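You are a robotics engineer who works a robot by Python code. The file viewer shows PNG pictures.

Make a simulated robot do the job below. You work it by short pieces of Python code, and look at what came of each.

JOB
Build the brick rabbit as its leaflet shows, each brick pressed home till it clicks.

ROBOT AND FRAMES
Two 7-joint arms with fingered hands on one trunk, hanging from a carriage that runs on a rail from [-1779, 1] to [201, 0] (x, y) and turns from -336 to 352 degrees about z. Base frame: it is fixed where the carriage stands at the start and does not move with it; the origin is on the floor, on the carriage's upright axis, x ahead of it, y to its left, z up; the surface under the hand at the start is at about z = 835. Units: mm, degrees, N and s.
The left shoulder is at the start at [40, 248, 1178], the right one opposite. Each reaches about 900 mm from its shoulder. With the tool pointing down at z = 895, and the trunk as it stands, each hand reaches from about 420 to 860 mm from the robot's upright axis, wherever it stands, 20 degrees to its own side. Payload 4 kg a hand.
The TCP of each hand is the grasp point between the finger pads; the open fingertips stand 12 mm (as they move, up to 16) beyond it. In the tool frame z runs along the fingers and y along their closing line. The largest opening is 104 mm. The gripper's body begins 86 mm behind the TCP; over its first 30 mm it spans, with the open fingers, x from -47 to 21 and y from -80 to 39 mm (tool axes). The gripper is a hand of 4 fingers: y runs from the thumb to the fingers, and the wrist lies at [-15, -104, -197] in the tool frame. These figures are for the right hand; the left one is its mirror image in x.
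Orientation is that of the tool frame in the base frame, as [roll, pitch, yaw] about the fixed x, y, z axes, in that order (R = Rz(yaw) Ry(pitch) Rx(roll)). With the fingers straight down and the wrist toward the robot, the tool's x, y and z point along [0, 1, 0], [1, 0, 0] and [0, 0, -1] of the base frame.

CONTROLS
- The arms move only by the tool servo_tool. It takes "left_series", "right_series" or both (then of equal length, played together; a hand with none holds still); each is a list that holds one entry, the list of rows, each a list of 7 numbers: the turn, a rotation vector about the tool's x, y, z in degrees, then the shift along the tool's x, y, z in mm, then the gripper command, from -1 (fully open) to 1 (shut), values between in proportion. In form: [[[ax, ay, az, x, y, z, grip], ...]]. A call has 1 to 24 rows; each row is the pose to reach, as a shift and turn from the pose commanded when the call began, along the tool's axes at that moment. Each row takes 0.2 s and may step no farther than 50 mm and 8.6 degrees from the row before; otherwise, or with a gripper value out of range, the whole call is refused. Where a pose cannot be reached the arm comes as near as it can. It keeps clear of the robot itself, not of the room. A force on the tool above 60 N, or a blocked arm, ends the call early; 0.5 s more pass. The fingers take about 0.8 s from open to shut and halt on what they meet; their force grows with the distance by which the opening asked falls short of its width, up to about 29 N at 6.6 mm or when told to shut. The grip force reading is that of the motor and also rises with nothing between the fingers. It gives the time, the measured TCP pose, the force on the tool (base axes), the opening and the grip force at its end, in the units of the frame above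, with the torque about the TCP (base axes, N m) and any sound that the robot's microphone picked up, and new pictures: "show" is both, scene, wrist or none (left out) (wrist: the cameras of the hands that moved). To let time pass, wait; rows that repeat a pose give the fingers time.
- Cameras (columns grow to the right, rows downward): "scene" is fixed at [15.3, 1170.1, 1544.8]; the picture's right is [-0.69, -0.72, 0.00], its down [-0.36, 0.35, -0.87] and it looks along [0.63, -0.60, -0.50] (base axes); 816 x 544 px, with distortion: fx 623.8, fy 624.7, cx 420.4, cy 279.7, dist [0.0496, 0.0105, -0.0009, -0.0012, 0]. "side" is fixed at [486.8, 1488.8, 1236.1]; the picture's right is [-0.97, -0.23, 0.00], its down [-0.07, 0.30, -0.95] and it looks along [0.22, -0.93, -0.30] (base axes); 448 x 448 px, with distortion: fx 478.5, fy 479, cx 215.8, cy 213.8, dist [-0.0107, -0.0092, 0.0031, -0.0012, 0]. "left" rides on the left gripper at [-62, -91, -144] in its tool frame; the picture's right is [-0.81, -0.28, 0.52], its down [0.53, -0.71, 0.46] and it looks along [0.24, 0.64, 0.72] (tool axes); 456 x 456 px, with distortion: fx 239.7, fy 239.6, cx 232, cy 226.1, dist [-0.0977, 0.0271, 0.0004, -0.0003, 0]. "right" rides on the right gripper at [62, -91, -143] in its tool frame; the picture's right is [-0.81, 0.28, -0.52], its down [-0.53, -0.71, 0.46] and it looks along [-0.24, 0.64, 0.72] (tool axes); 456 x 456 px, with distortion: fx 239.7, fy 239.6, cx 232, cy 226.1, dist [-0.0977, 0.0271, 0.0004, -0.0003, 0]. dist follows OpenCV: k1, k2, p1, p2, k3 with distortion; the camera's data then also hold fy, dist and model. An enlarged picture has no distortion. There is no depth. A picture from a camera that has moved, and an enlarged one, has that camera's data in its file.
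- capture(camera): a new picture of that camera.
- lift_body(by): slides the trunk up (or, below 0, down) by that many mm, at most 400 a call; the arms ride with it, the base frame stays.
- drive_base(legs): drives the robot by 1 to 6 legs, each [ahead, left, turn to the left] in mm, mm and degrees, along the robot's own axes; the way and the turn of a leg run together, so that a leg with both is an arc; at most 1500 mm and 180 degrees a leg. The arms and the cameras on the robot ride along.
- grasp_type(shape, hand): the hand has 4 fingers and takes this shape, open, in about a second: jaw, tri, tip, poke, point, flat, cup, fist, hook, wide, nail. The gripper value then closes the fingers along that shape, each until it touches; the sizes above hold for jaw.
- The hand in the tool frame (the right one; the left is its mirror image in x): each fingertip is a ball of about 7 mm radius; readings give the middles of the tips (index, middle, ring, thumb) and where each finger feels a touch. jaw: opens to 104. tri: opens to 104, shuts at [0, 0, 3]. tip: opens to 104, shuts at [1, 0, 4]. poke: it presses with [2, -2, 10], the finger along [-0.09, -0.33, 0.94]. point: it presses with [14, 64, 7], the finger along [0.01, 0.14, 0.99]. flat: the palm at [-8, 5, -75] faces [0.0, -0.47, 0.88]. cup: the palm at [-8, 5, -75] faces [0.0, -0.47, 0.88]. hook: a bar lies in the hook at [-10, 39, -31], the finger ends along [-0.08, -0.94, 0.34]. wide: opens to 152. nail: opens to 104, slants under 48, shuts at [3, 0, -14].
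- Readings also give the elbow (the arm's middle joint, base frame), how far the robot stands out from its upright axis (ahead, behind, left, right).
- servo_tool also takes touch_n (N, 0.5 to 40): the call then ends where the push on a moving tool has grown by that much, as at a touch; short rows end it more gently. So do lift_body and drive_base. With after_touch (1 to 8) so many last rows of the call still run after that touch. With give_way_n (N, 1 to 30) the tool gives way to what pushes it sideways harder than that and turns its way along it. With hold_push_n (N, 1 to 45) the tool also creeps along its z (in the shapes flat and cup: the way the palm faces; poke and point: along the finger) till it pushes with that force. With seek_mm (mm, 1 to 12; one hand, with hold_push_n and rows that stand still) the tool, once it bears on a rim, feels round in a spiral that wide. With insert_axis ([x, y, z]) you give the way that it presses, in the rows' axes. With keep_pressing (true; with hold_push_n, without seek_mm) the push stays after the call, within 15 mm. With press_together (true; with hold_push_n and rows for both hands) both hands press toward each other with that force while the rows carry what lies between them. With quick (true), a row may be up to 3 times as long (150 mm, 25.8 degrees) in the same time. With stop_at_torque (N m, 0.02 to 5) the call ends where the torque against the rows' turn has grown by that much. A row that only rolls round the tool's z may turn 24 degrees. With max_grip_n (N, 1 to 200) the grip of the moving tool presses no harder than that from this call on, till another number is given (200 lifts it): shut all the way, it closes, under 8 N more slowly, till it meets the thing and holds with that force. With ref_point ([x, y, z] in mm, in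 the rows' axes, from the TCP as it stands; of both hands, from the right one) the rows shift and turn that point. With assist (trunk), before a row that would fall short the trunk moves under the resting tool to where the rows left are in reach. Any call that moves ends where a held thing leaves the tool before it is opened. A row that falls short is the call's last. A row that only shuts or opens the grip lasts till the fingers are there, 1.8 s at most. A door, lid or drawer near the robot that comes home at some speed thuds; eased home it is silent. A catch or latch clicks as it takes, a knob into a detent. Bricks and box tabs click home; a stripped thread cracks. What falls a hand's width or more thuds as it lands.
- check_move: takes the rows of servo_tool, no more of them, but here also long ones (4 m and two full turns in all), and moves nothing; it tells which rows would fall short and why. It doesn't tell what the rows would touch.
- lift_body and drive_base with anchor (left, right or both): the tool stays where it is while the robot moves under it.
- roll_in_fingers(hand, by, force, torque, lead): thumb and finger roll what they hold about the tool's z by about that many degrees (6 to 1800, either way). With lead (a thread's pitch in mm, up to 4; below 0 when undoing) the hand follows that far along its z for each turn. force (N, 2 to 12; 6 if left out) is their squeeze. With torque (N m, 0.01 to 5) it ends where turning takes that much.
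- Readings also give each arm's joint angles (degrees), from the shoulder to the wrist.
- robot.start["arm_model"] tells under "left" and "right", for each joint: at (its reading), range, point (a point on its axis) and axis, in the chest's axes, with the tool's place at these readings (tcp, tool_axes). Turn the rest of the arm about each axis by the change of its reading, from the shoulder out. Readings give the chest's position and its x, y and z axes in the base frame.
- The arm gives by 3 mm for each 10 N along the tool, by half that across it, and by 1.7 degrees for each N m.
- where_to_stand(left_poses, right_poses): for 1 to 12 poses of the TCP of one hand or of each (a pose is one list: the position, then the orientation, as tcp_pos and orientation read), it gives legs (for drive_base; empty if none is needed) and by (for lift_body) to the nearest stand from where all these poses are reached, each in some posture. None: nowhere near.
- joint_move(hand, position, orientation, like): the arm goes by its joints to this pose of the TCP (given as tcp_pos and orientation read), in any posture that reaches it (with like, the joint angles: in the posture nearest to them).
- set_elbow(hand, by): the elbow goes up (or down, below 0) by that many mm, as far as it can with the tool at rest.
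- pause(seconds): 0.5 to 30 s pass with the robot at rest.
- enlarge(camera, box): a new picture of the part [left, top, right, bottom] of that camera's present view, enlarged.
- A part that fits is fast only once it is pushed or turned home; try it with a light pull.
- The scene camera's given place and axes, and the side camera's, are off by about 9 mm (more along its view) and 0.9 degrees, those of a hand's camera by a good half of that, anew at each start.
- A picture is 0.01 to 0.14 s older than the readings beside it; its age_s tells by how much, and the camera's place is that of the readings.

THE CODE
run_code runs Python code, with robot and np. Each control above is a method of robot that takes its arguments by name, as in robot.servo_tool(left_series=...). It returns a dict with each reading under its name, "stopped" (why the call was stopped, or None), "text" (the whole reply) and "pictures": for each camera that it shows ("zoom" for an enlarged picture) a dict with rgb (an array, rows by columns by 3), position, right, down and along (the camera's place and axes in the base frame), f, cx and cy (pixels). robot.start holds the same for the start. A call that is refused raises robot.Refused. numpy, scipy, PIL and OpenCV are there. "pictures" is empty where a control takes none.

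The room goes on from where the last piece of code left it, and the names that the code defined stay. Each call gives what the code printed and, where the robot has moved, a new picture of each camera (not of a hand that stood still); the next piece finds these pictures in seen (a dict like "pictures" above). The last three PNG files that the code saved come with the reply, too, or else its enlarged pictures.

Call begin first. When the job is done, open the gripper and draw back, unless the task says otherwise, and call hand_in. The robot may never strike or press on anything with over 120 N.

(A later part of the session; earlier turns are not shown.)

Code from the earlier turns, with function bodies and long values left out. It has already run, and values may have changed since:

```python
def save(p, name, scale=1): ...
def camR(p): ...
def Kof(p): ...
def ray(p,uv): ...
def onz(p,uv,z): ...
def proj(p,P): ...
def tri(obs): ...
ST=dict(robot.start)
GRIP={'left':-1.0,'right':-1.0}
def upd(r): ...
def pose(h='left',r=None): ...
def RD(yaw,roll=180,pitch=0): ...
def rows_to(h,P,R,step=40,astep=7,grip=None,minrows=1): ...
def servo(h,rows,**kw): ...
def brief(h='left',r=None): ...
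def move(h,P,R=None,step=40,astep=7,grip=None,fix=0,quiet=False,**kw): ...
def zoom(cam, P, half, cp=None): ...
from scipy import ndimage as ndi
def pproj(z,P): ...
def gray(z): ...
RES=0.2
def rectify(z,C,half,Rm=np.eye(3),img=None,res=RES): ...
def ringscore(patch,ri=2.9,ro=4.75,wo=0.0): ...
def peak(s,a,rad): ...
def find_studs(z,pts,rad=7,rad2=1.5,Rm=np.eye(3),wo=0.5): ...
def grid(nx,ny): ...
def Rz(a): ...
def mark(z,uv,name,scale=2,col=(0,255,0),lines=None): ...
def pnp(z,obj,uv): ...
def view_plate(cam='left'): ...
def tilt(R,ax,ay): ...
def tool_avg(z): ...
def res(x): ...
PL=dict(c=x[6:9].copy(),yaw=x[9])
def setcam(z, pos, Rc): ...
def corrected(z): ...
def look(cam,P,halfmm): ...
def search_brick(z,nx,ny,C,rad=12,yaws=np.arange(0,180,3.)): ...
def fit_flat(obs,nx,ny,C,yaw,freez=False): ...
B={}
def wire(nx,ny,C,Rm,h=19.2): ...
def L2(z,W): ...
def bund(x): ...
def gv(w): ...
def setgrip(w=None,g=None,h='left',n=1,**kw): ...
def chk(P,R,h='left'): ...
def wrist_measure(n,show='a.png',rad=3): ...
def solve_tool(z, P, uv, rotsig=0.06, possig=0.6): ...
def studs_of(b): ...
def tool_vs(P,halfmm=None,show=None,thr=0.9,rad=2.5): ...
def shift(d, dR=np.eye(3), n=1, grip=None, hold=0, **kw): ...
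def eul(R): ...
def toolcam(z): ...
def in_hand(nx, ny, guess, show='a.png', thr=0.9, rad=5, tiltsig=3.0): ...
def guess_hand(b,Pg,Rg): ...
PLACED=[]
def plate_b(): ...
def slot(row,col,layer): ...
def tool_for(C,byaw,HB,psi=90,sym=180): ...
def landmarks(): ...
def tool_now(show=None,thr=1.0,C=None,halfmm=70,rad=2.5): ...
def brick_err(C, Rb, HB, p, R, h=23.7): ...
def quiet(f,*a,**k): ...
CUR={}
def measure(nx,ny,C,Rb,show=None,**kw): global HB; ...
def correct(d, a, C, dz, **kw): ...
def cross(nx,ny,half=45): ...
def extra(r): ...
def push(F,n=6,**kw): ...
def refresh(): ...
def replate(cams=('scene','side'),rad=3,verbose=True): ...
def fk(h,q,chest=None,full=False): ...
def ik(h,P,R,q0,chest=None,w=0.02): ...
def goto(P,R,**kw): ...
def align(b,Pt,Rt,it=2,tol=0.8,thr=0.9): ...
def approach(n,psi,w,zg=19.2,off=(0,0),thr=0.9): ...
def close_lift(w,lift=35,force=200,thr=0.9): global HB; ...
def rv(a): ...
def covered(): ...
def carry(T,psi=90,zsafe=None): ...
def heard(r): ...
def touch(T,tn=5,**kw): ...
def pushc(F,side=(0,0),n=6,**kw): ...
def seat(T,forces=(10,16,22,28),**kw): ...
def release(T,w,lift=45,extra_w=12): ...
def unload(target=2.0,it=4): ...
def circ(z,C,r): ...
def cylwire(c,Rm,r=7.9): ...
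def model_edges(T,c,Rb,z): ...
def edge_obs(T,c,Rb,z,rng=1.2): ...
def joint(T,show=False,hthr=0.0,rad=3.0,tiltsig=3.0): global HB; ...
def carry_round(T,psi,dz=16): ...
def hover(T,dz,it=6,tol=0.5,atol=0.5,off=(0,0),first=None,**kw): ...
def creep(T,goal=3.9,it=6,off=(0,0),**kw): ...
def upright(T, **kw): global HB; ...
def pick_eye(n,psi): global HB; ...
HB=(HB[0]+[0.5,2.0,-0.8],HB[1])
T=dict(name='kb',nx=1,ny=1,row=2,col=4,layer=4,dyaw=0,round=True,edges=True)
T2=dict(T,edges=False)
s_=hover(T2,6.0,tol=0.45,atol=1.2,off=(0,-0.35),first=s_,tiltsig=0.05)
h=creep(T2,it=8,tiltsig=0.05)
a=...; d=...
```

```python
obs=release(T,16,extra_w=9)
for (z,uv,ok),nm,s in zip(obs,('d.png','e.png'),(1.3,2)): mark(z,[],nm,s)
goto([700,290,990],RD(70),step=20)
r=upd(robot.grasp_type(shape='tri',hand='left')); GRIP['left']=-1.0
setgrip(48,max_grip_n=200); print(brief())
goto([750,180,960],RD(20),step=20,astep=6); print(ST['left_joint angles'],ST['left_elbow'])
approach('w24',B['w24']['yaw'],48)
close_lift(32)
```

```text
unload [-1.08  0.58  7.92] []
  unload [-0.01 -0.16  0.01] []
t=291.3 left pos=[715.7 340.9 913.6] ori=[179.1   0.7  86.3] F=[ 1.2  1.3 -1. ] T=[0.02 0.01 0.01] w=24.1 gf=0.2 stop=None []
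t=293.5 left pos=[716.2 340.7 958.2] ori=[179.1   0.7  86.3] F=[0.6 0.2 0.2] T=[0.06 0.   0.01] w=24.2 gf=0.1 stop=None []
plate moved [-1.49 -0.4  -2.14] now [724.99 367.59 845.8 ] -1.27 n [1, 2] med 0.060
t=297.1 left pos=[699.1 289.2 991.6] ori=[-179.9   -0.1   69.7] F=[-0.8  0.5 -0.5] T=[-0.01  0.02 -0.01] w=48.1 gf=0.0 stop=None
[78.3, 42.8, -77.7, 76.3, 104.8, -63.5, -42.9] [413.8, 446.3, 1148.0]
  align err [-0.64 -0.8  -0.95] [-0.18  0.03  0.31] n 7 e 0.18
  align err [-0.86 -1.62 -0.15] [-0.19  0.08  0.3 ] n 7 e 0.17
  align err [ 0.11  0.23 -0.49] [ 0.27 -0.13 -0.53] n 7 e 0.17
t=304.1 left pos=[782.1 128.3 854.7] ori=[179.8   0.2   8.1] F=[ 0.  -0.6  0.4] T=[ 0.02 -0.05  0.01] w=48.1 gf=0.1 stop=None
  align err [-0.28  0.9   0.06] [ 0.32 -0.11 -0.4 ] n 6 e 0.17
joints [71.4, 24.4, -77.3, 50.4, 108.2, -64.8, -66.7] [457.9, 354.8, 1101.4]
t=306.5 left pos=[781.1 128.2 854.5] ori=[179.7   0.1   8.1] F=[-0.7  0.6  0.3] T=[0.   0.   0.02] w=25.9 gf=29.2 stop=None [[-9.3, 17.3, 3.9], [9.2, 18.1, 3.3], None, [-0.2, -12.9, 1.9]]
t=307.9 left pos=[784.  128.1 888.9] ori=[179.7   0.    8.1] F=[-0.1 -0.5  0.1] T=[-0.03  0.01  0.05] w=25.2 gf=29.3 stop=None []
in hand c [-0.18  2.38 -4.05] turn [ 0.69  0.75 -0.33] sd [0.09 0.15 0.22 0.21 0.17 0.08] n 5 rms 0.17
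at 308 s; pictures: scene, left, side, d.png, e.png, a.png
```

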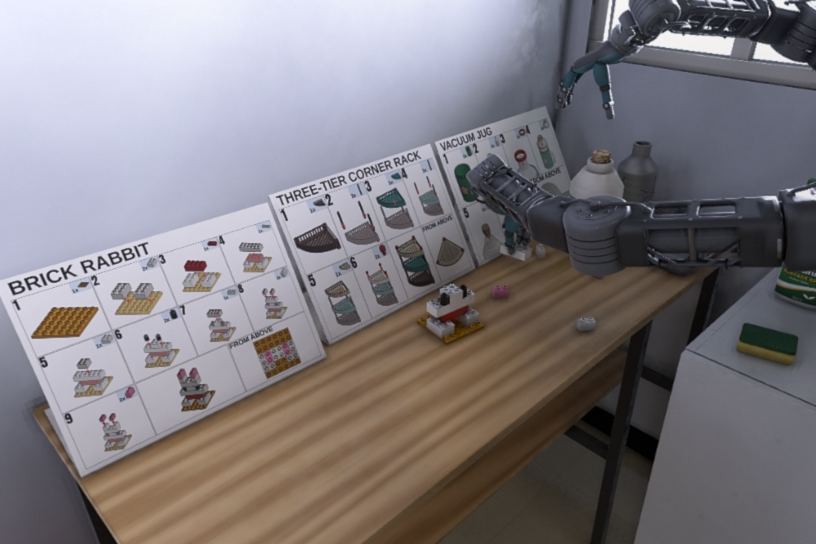

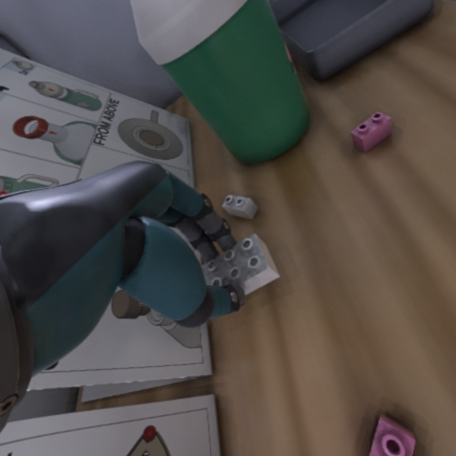

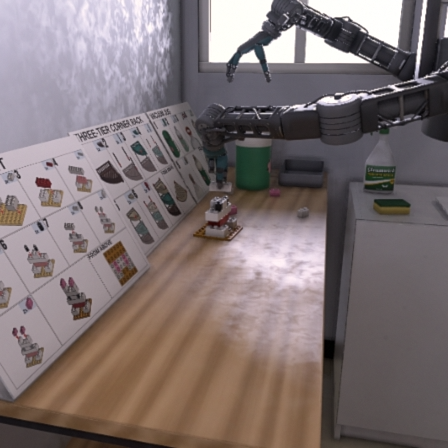

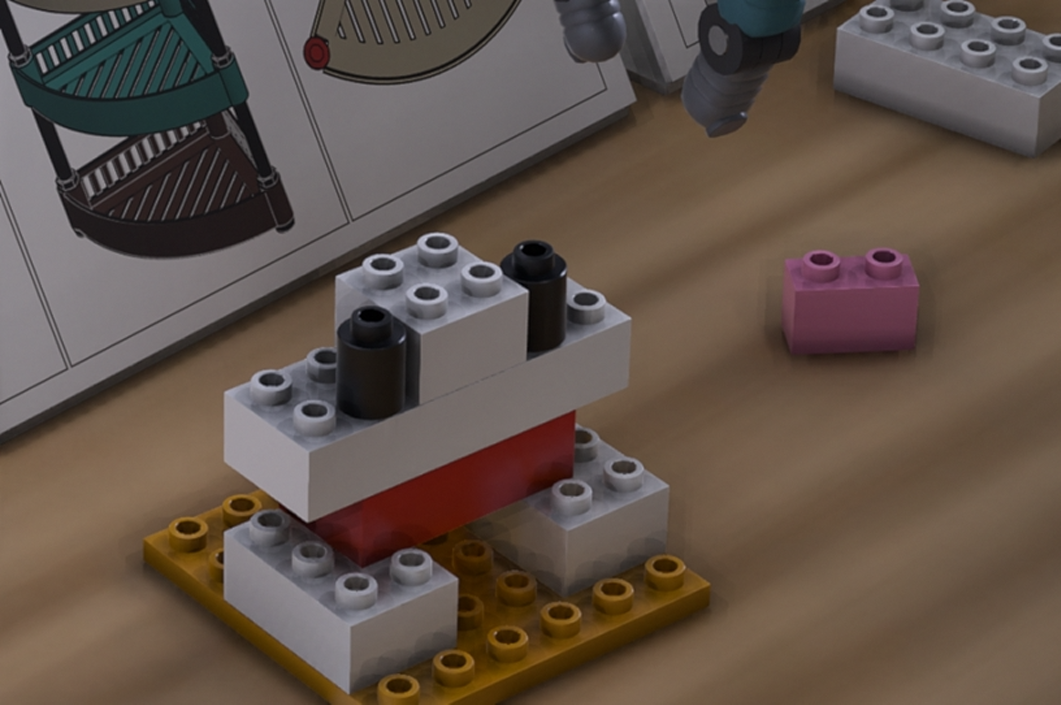

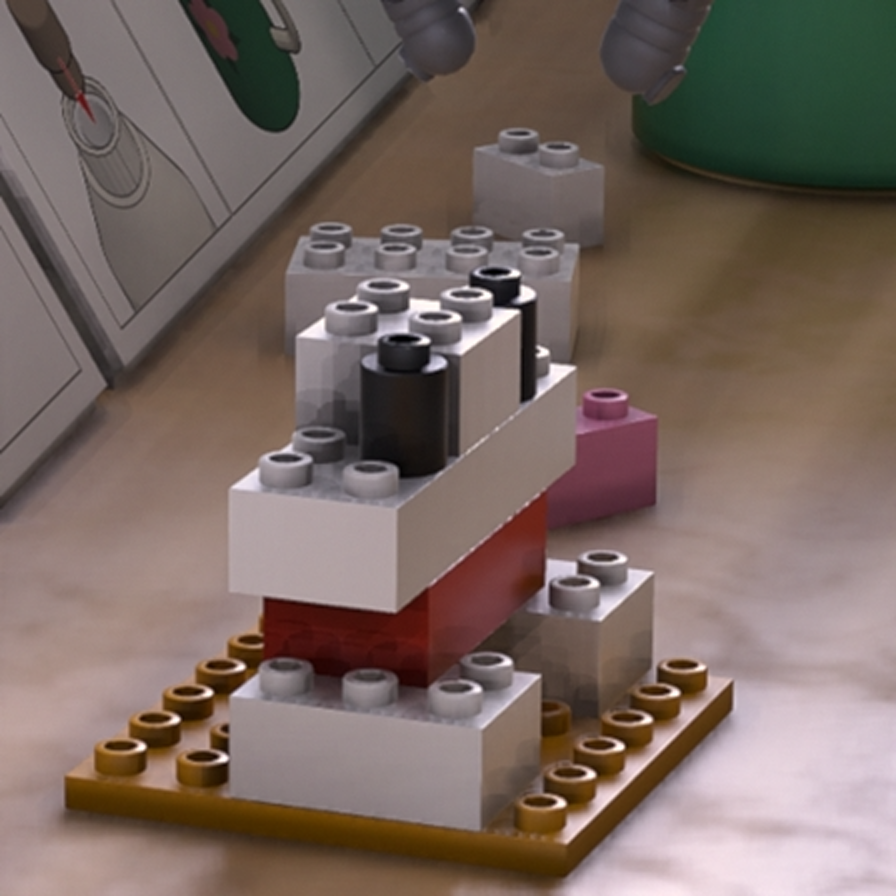

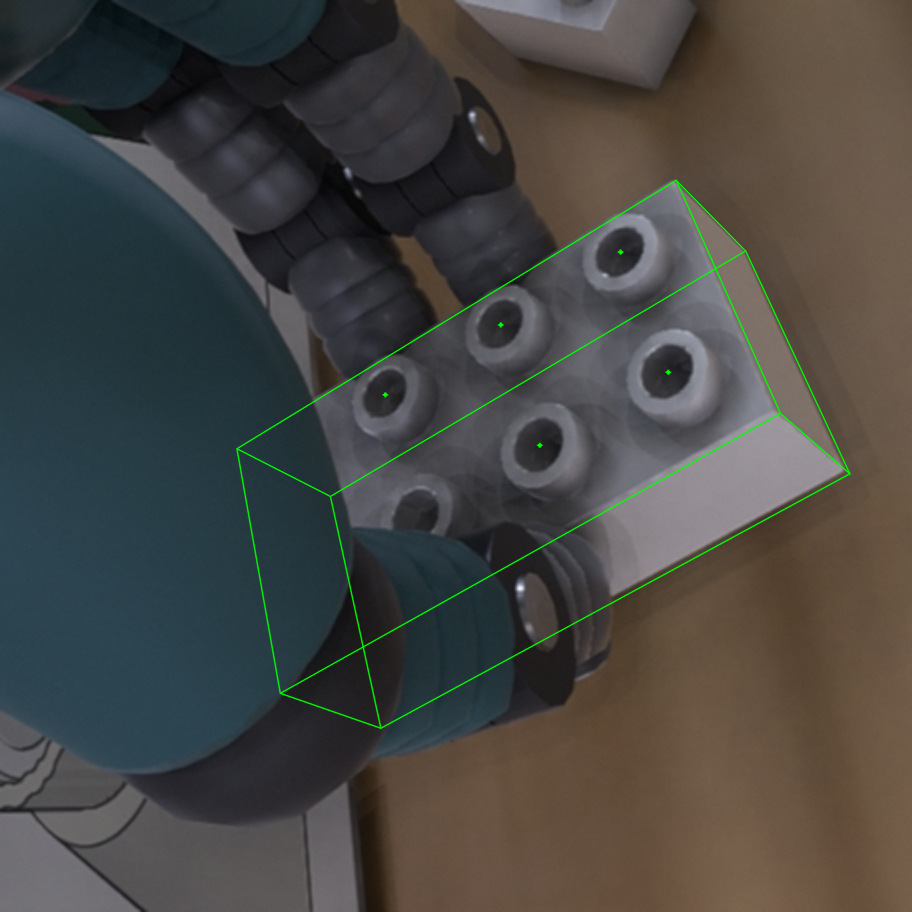

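```python
def relocate(guess=None,rad=45,yaws=np.arange(-30,30.1,1.0)):
    c=PL['c'].copy() if guess is None else np.r_[guess,PL['c'][2]]
    top=max(b['layer'] for b in PLACED)*19.2
    z=look('scene',c+[0,0,top/2],top/2+85); Lr=(covered()-PL['c'])@Rz(PL['yaw'])
    maps={}
    for h in np.unique(Lr[:,2].round(1)):
        pa,a=rectify(z,c+[0,0,h],rad+70); maps[h]=np.clip(ndi.maximum_filter(ringscore(pa,wo=0.5),7)-0.6,0,9)
    n=int(rad/RES); m=len(a)//2; best=(-9,)
    for y in yaws:
        acc=0
        for q in Lr@Rz(y).T:
            i=m+int(round(q[1]/RES)); j=m+int(round(q[0]/RES)); acc=acc+maps[round(q[2],1)][i-n:i+n+1:2,j-n:j+n+1:2]
        k=np.unravel_index(np.argmax(acc),acc.shape)
        if acc[k]>best[0]: best=(acc[k],y,c+[(2*k[1]-n)*RES,(2*k[0]-n)*RES,0])
    print('search',best); PL['c']=best[2]; PL['yaw']=float(best[1]); refresh()
    replate(verbose=False); return replate()
obs=relocate()
def model_wire():
    W=wire(6,6,PL['c'],Rz(PL['yaw']),6.4)
    for b in PLACED: W+=cylwire(b['c'],np.eye(3)) if b.get('round') else wire(b['nx'],b['ny'],b['c'],Rz(b['yaw']))
    return W
for (z,uv,ok),nm,s in zip(obs,('d.png','e.png'),(1.6,2)): mark(z,uv[ok],nm,s,lines=L2(z,model_wire()))
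```

```text
search (np.float32(20.241964), np.float64(-8.0), array([726.79, 402.99, 845.8 ]))
plate moved [-0.46  0.49  0.13] now [726.33 403.48 845.8 ] -7.87 n [21, 24] med 0.060
plate moved [ 0.1  -0.09 -0.01] now [726.44 403.39 845.8 ] -7.88 n [22, 25] med 0.050
    w23a image residual mm (right, down) [array([ 0.08, -0.01]), array([-0.09, -0.09])]
    w23b image residual mm (right, down) [array([0.04, 0.  ]), array([-0.02,  0.04])]
    w26 image residual mm (right, down) [array([0.11, 0.12]), array([0.03, 0.03])]
    w22 image residual mm (right, down) [array([-0.03,  0.13]), array([-0.06,  0.05])]
    ka image residual mm (right, down) [None, array([0.07, 0.24])]
    kb image residual mm (right, down) [None, array([0.09, 0.13])]
at 308 s; pictures: d.png, e.png
```

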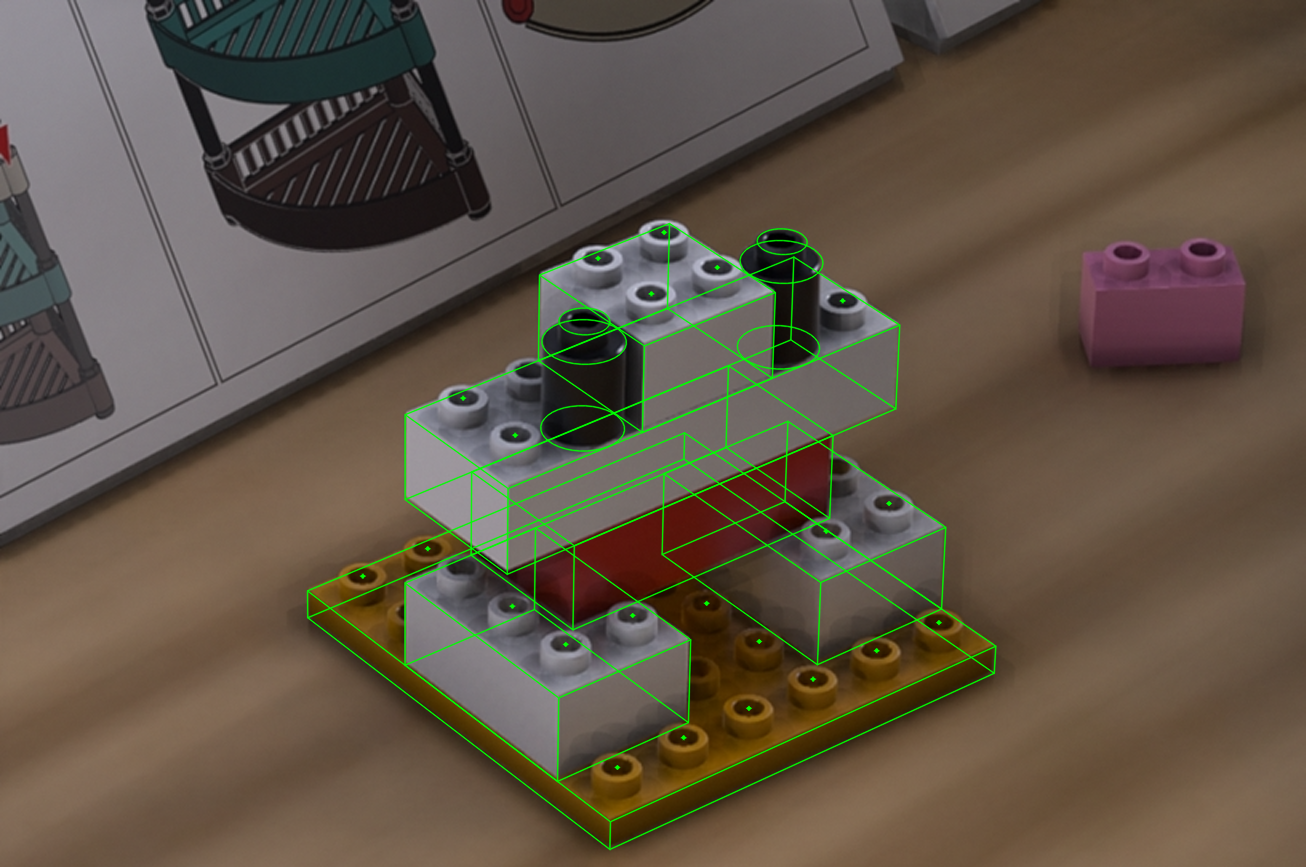

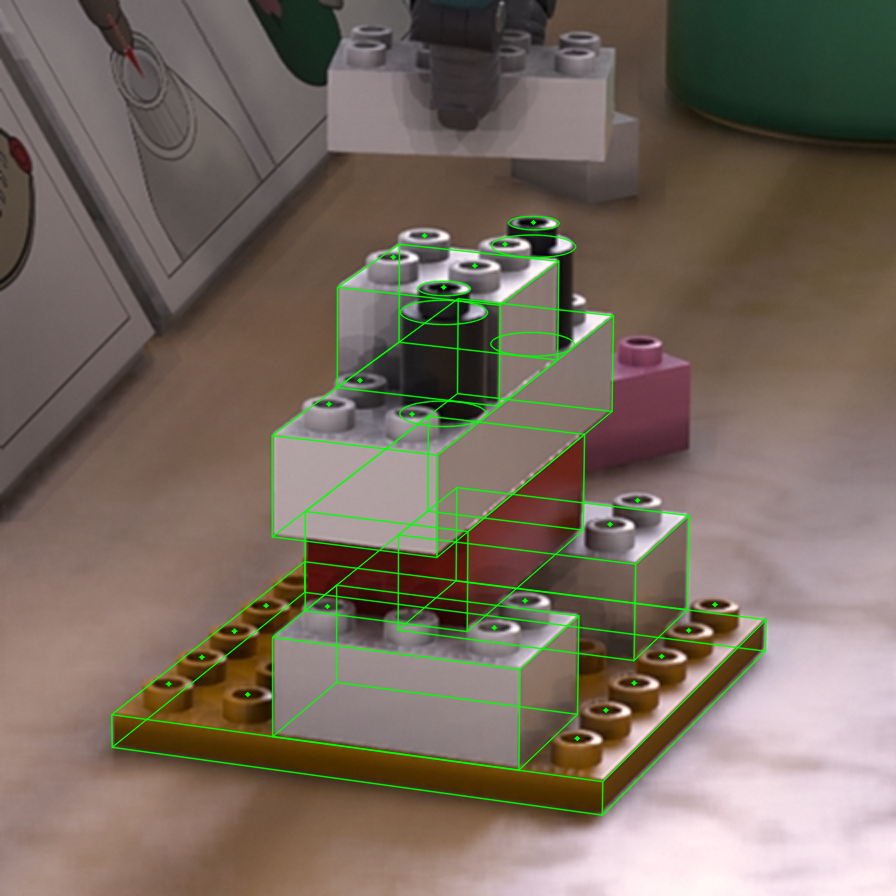

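```python
T=dict(name='w24',nx=4,ny=2,row=2.5,col=2.5,layer=5,dyaw=90)
goto([765,150,940],pose()[1],step=20)
goto([735,220,995],RD(40),step=20,astep=6)
carry(T); d,a=hover(T,6.8,atol=0.4); joint(T,show=1)
```

```text
t=314.1 left pos=[724.8 402.4 955.3] ori=[179.    0.9  82.4] F=[-0.7 -0.2  0.4] T=[0.01 0.02 0.  ] w=25.2 gf=29.1 stop=None [76.6, 72.0, -81.0, 96.1, 73.5, -50.4, 21.1]
  off [ 1.3  -2.13 17.17] turn [-0.03 -0.15  1.14] | hand [-0.5   2.58 -4.02] plate [-0.04 -0.03 -0.01] n [14, 17, 23, 5, 5, 7] edges [] F [-0.7 -0.2  0.4]
  off [-0.36 -0.5   8.08] turn [-0.04 -0.15  0.11] | hand [-0.5   2.58 -4.  ] plate [ 0.03 -0.03 -0.03] n [14, 17, 19, 5, 5, 7] edges [] F [-0.1 -0.4 -0.3]
  off [-0.31 -0.57  7.96] turn [-0.3  -0.12 -1.32] | hand [-0.58  2.51 -4.  ] plate [ 0.01 -0.01  0.  ] n [14, 17, 20, 5, 5, 7] edges [] F [-0.3 -0.1  0.1]
  off [-0.28 -0.37  6.68] turn [-0.6  -0.19 -1.95] | hand [-0.51  2.4  -4.1 ] plate [-0.1   0.12  0.02] n [14, 16, 18, 5, 5, 7] edges [] F [0.4 0.1 0.1]
  off [-0.23  0.14  7.53] turn [ 0.07 -0.09 -0.33] | hand [-0.59  2.32 -4.22] plate [-0.03  0.03 -0.03] n [13, 17, 20, 5, 5, 7] edges [] F [-0.3 -0.3 -0.7]
  off [-0.24  0.18  7.51] turn [ 0.08 -0.15 -0.34] | hand [-0.56  2.33 -4.15] plate [ 0.04 -0.07  0.  ] n [13, 17, 20, 5, 5, 7] edges [] F [-0.3 -0.3 -0.7]
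at 317 s; pictures: scene, left, side, c.png, b.png, a.png
```

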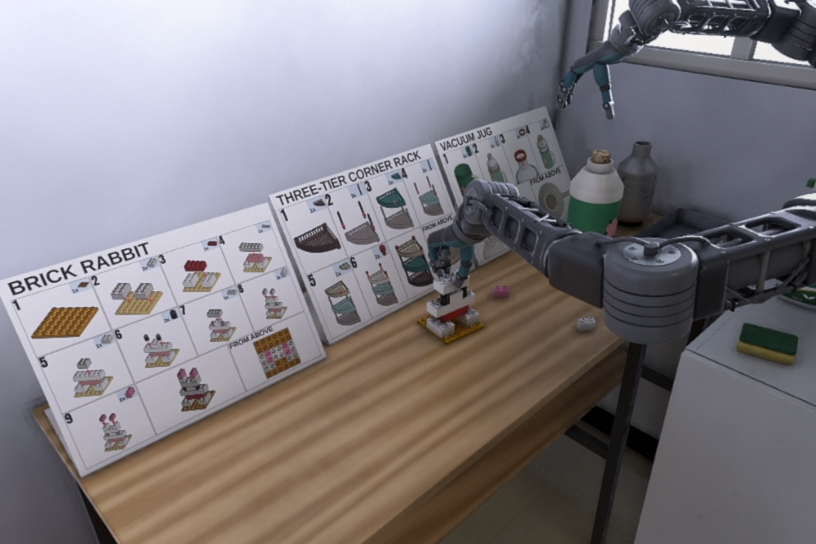

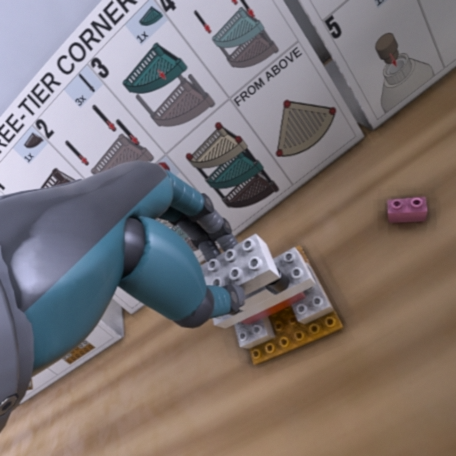

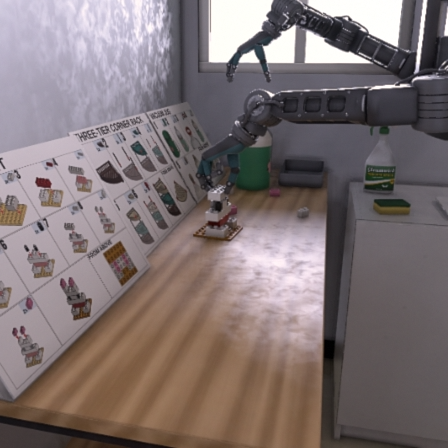

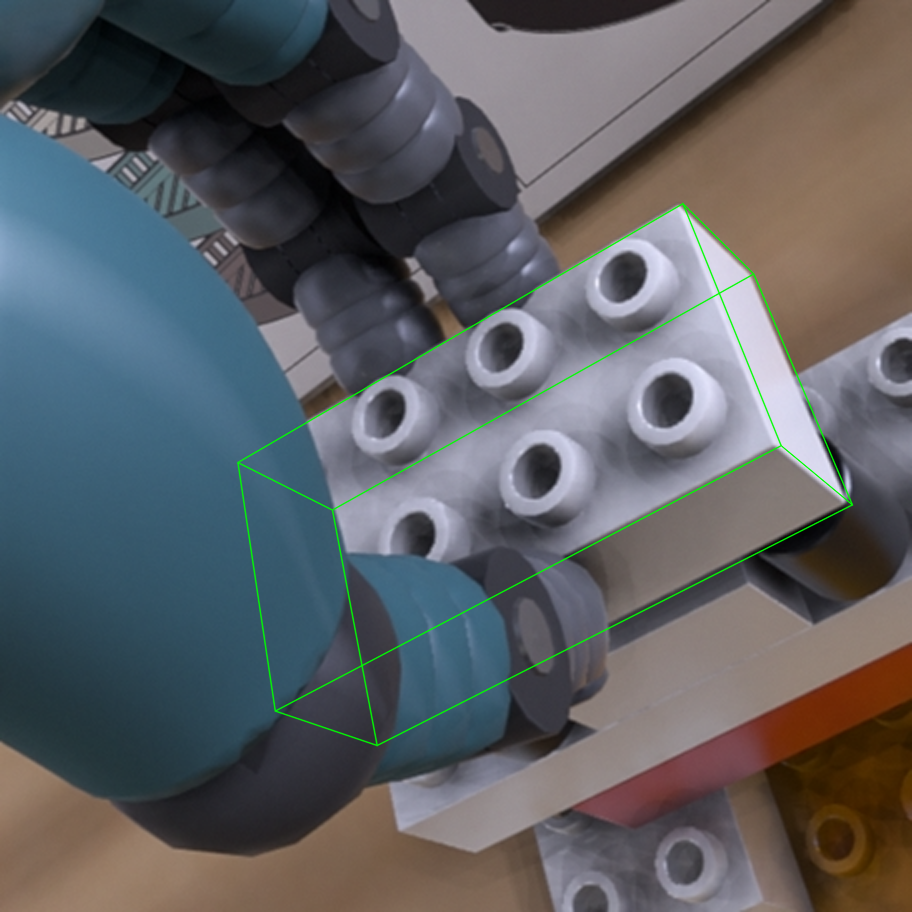

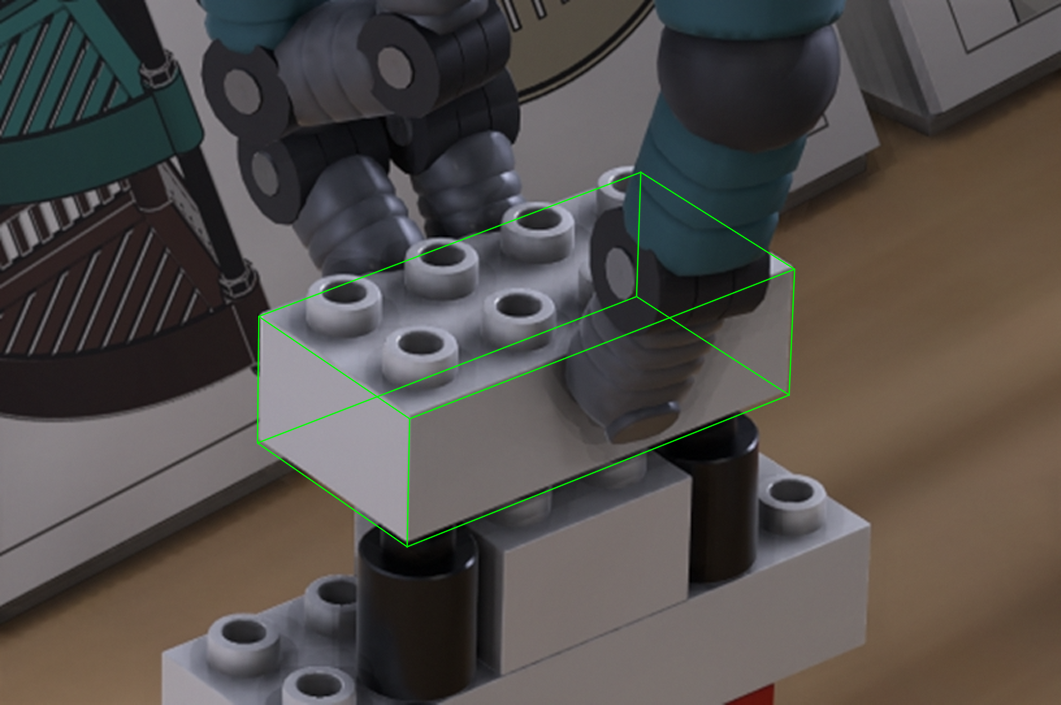

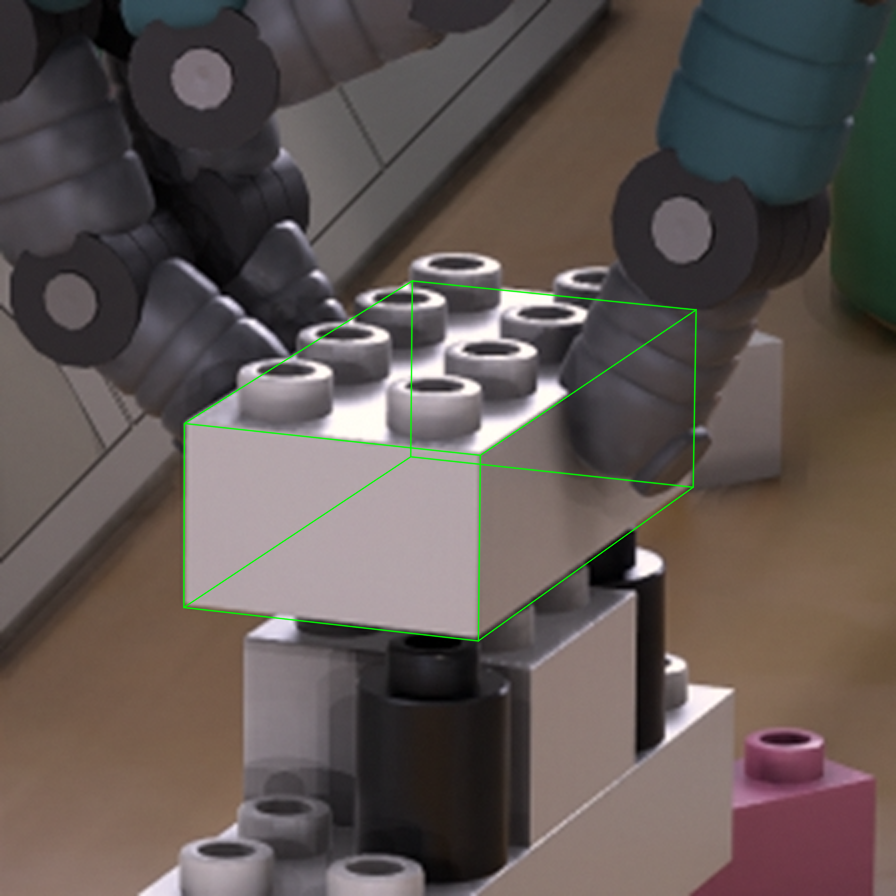

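```python
(d,a),h=touch(T,tn=4)
if not h and d[2]>4.0: h=creep(T,it=5); d,a=CUR['d'],CUR['a']
ok=h
if not h and np.abs(d[:2]).max()<0.9 and d[2]<4.0:
    for F in (9,15,20,25):
        r=pushc(F,side=(-0.6,0.1) if F>9 else (0,0)); d,a=joint(T)
        if heard(r): ok=True; break
        if np.abs(d[:2]).max()>1.5 or np.abs(a).max()>3: break
print(ok); joint(T,show=1)
```

```text
t=318.3 left pos=[724.8 405.1 940.2] ori=[179.1   0.2  83.7] F=[0.  0.4 1.1] T=[0.02 0.02 0.02] w=24.8 gf=29.1 stop=stopped in row 6 (left hand): the  []
  off [-0.07 -0.03  3.31] turn [-0.13 -0.28 -0.  ] | hand [-1.07  2.34 -4.  ] plate [ 0.11 -0.28  1.11] n [13, 16, 20, 5, 5, 7] edges [] F [0.  0.4 1.1]
t=319.7 left pos=[726.2 404.4 940.4] ori=[178.8   0.3  83.7] F=[-3.  -0.5  9.1] T=[-0.01  0.06 -0.02] w=25.0 gf=29.0 stop=None []
  off [-0.01 -0.    3.11] turn [-0.09 -0.04  0.02] | hand [-1.23  2.17 -4.54] plate [0.9  0.13 0.22] n [14, 16, 20, 5, 5, 7] edges [] F [-3.  -0.5  9.1]
t=321.1 left pos=[726.2 404.5 940.1] ori=[178.7   0.3  83.7] F=[-4.2 -0.6 14.2] T=[-0.02  0.09 -0.01] w=25.0 gf=29.2 stop=None []
  off [ 0.   -0.02  2.7 ] turn [-0.29  0.03  0.03] | hand [-1.23  2.11 -4.92] plate [ 0.19 -0.04  0.05] n [14, 16, 19, 5, 5, 7] edges [] F [-4.2 -0.6 14.2]
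t=322.5 left pos=[725.8 404.4 935.5] ori=[178.6   0.3  83.6] F=[-6.  -1.3 20.2] T=[-0.01  0.13 -0.03] w=25.3 gf=29.2 stop=None ['heard: click']
  off [ 0.1  -0.01 -0.  ] turn [0.03 0.03 0.02] | hand [-0.69  1.76 -5.36] plate [0.1  0.1  0.03] n [14, 18, 20, 5, 5, 7] edges [] F [-6.  -1.3 20.2]
True
  off [ 0.07 -0.02  0.01] turn [ 0.02 -0.01  0.01] | hand [-0.7   1.74 -5.39] plate [ 0.01 -0.01 -0.  ] n [14, 17, 21, 5, 5, 7] edges [] F [-6.  -1.3 20.2]
at 323 s; pictures: scene, left, side, c.png, b.png, a.png
```

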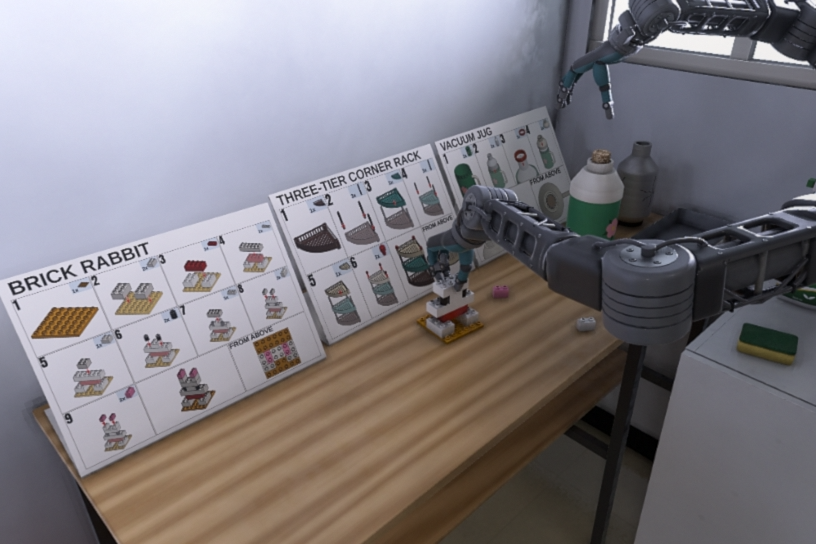

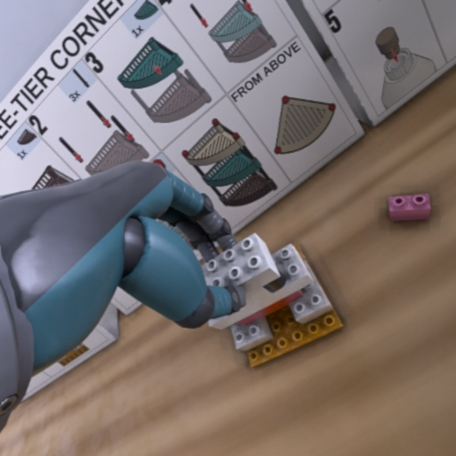

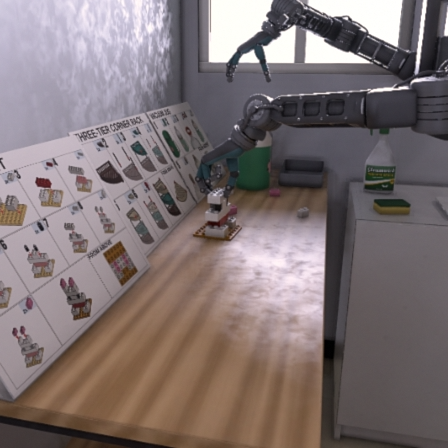

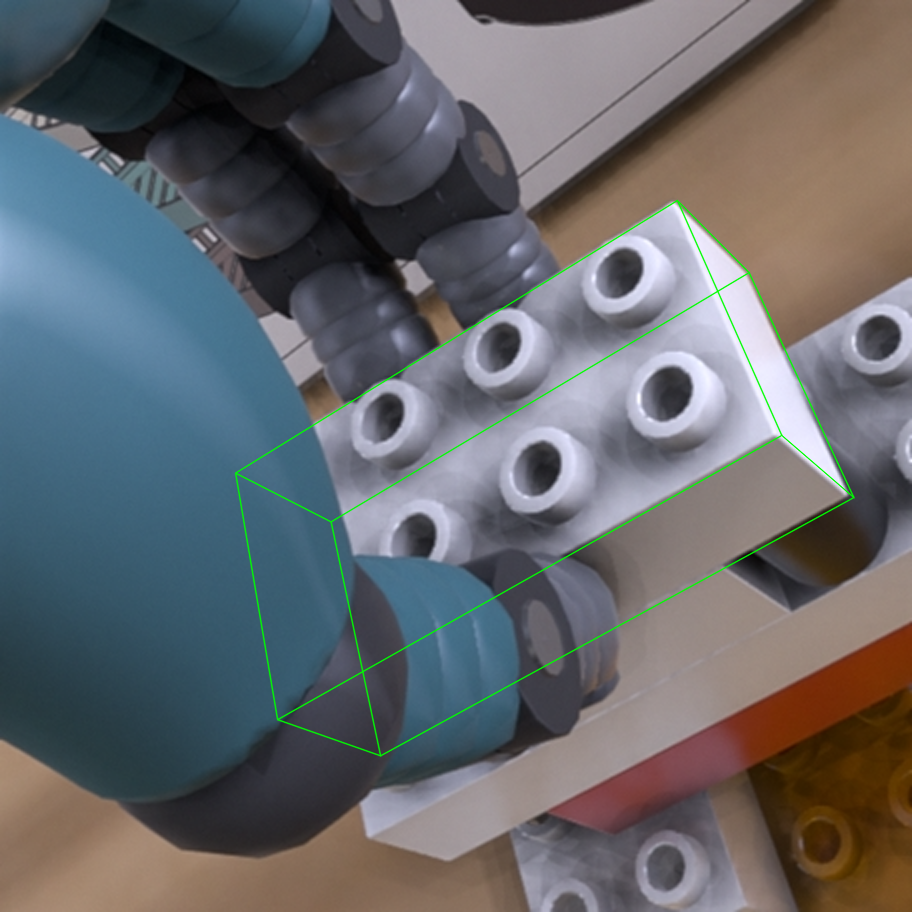

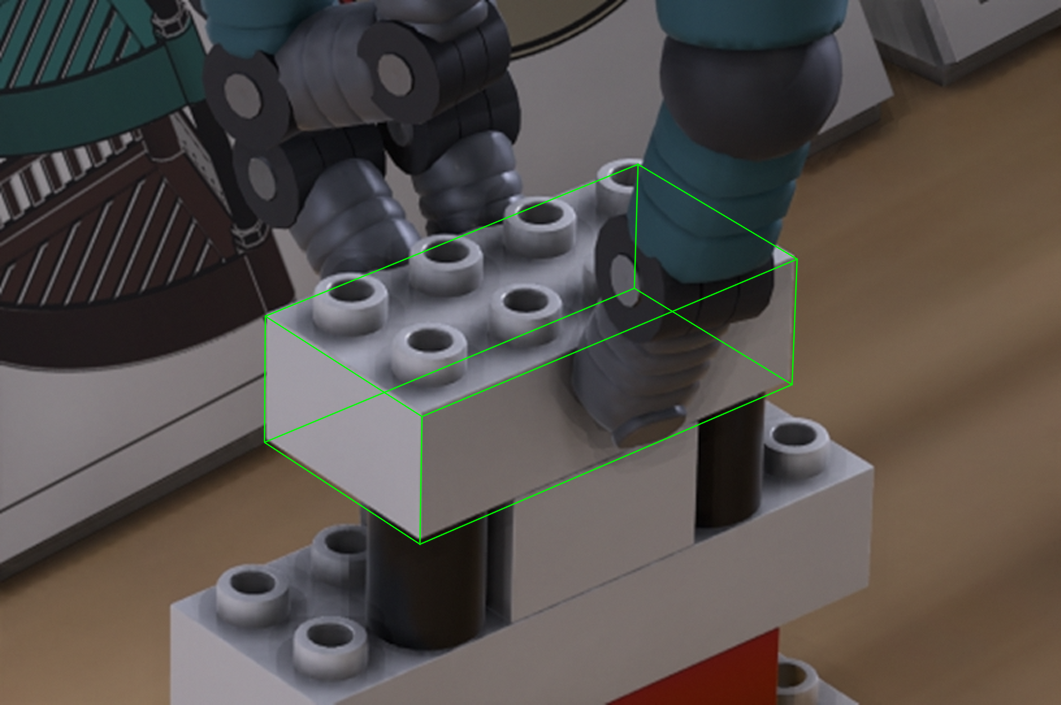

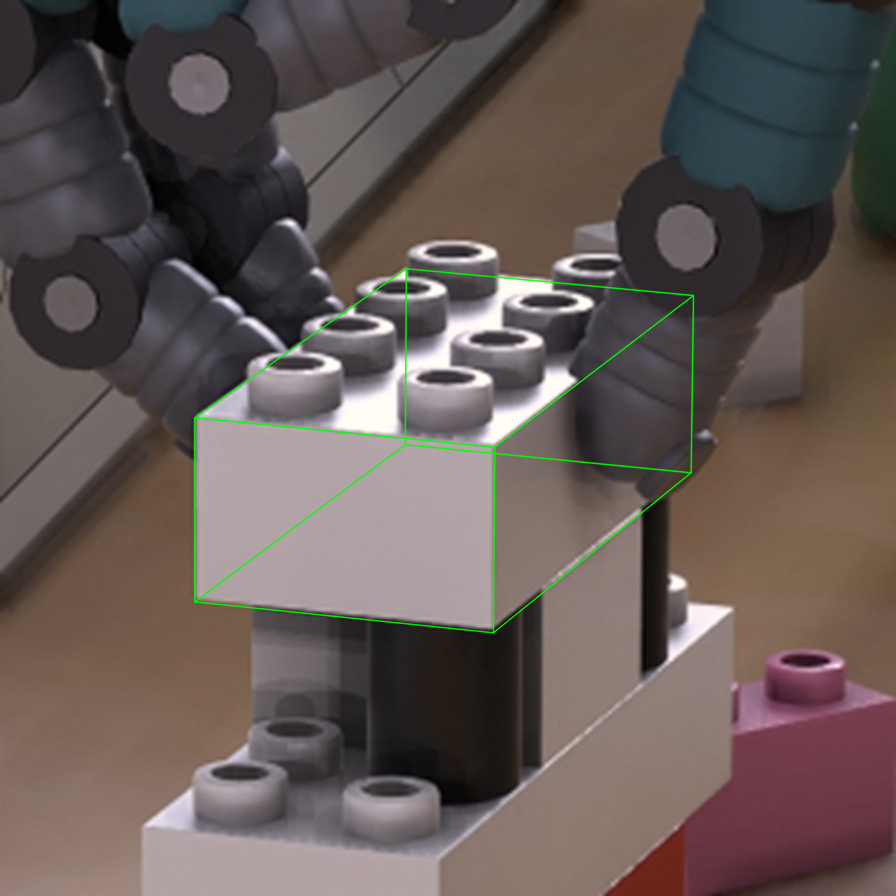

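```python
def release(T,w,lift=45,extra_w=12):
    unload(target=4.0,it=3)
    w0=ST['left_gripper_width']
    r=servo('left',[[0,0,0,0,0,0,gv(x)] for x in list(np.linspace(w0+3,w+extra_w,6))+[w+extra_w]]); print(brief(),heard(r))
    r=shift([0,0,lift],n=5,touch_n=6); print(brief(),heard(r))
    PLACED.append(dict(T)); refresh()
    return replate(rad=5)
obs=release(T,32)
for (z,uv,ok),nm,s in zip(obs,('d.png','e.png'),(1.3,2)): mark(z,[],nm,s)
goto([640,310,1010],RD(100),step=20)
r=upd(robot.grasp_type(shape='tip',hand='left')); GRIP['left']=-1.0
setgrip(48,n=3,max_grip_n=200); print(brief())
print(chk(np.r_[B['w12a']['c'][:2],913],RD(143)),chk(np.r_[B['w12a']['c'][:2],853],RD(143)))
```

```text
unload [-1.18 -0.33 10.01] []
  unload [-0.03 -1.03  7.42] []
  unload [ 1.61 -1.46  5.35] []
t=327.4 left pos=[724.7 403.6 937. ] ori=[178.9   0.3  83.7] F=[ 0.5 -0.9  0.5] T=[-0.01  0.03 -0.03] w=43.1 gf=0.1 stop=None []
t=329.7 left pos=[722.2 404.8 979.6] ori=[178.9   0.3  83.7] F=[ 0.1 -0.3 -0.1] T=[ 0.01 -0.01  0.03] w=43.1 gf=0.0 stop=None []
plate moved [-0.86 -0.41 -0.47] now [726.79 402.89 845.8 ] -6.98 n [24, 28] med 0.071
    w23a image residual mm (right, down) [array([0.03, 0.02]), array([-0.04, -0.23])]
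    w23b image residual mm (right, down) [array([0.08, 0.06]), array([ 0.02, -0.05])]
    w26 image residual mm (right, down) [array([0.15, 0.1 ]), array([ 0.02, -0.07])]
    w24 image residual mm (right, down) [array([-0.08,  0.11]), array([-0.12,  0.03])]
t=334.3 left pos=[ 642.4  309.3 1008.5] ori=[179.7  -0.1  99.9] F=[ 0.5  0.5 -0.1] T=[0.02 0.   0.03] w=47.1 gf=0.1 stop=None
every row is in reach every row is in reach
at 334 s; pictures: scene, left, side, d.png, e.png
```

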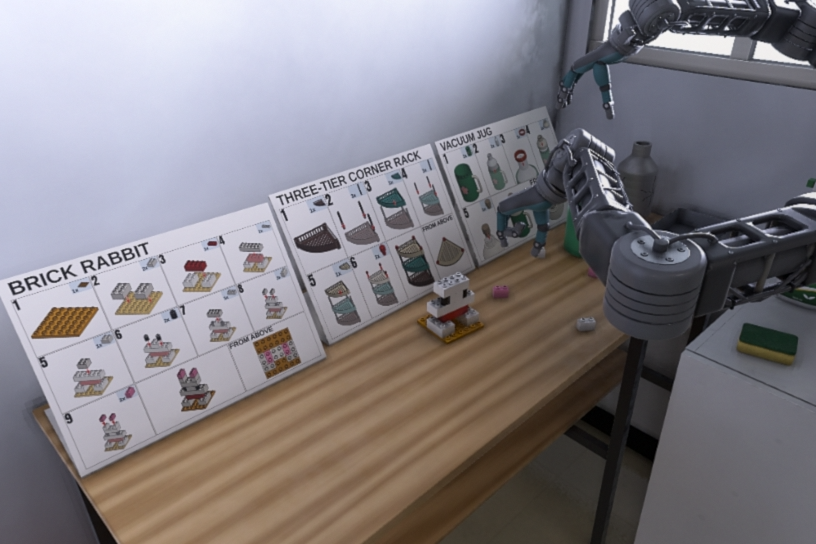

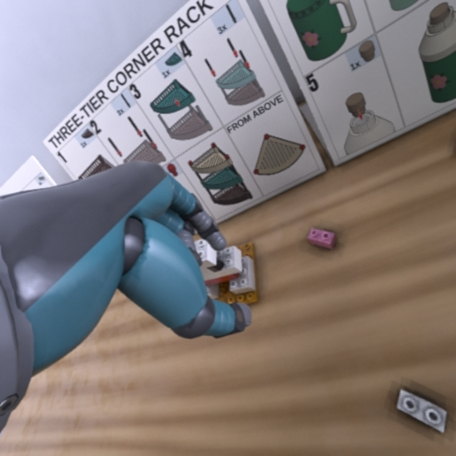

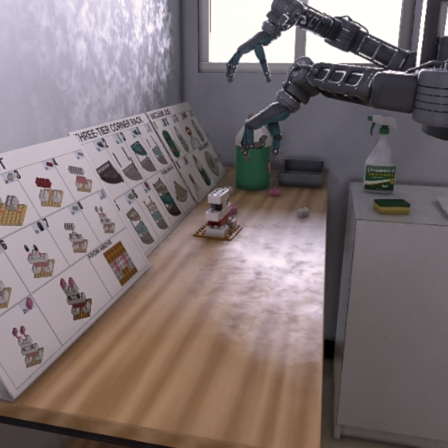

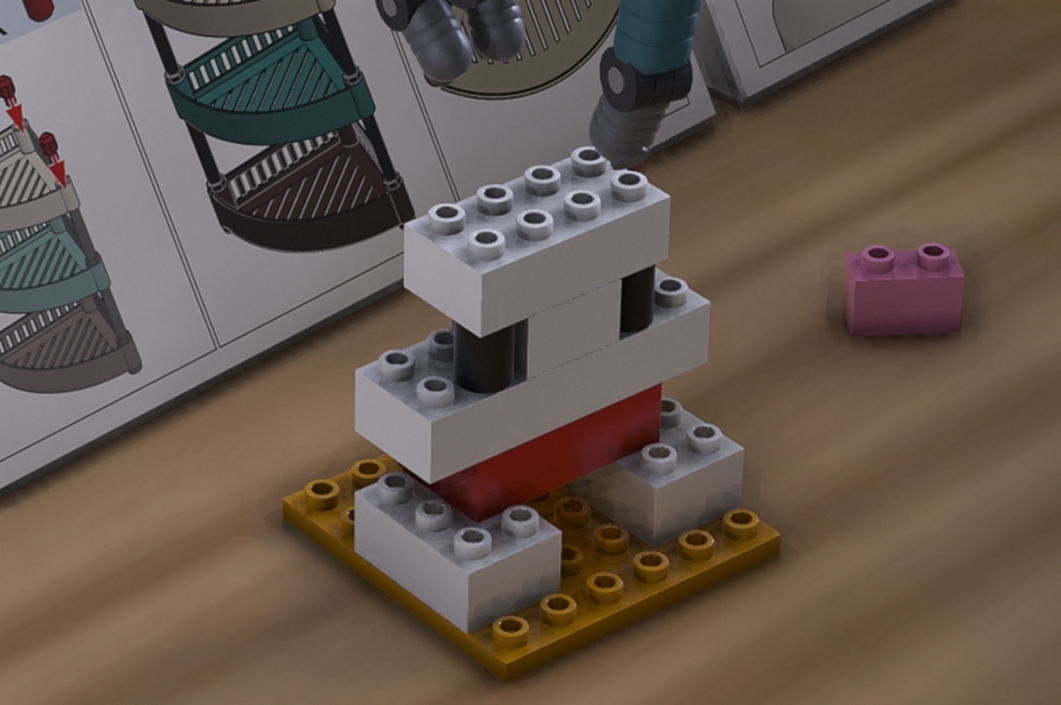

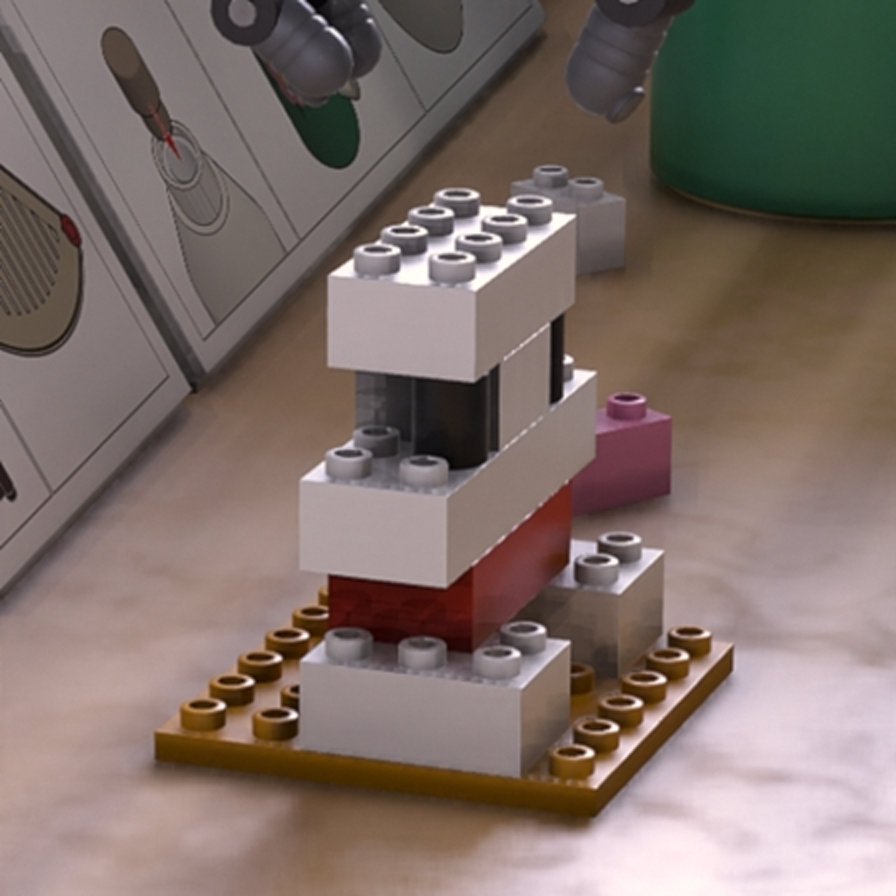

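```python
def pick_ear(n,psi,force=20):
    global HB
    b=B[n]; approach(n,psi,46,zg=17.5,off=(-0.5,0.0))
    servo('left',[[0,0,0,0,0,0,gv(x)] for x in (43,40,37,35,33,31,29)],max_grip_n=force); print(brief())
    r=setgrip(g=1.0); print(brief(),ST.get('left_touch'))
    r=shift([0,0,30],n=5,hold=1); print(brief(),heard(r))
    HB=in_hand(2,1,guess_hand(b,CUR['Pg'],CUR['Rg']),tiltsig=1.5)
pick_ear('w12a',B['w12a']['yaw']+90)
```

```text
align err [ 1.23  0.12 -0.46] [ 0.07 -0.25  0.17] n 2 e 0.17
  align err [-0.49  0.15 -0.53] [ 0.1  -0.2   0.18] n 2 e 0.18
t=339.7 left pos=[528.6 221.3 851.1] ori=[-179.8   -0.1  143. ] F=[-0.2  0.1  0.3] T=[-0.01  0.01 -0.04] w=47.1 gf=0.1 stop=None
  align err [0.12 0.14 0.53] [ 0.11 -0.24  0.21] n 2 e 0.27
joints [66.0, 51.6, -93.1, 129.2, 36.9, -107.7, 130.0] [366.0, 483.9, 1107.4]
t=342.0 left pos=[528.9 221.3 851.5] ori=[-179.8   -0.1  143. ] F=[ 0.9 -0.2  1. ] T=[ 0.01 -0.01  0.  ] w=28.4 gf=7.0 stop=None
t=342.7 left pos=[528.8 221.3 851.4] ori=[-179.8   -0.1  143. ] F=[ 0.4 -0.1  0.3] T=[-0.01  0.02  0.  ] w=26.5 gf=20.0 stop=None [[0.7, 16.0, 3.7], None, None, [0.6, -15.0, 4.3]]
t=344.4 left pos=[530.2 222.  881.4] ori=[-179.8   -0.1  143. ] F=[-0.7  0.5  0.5] T=[ 0.   -0.01 -0.01] w=25.5 gf=19.6 stop=None []
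in hand c [ 1.48  1.8  -5.28] turn [-0.01 -0.   -0.91] sd [0.93 1.23 1.88 1.19 1.5  0.58] n 2 rms 0.00
at 344 s; pictures: scene, left, side, a.png
```

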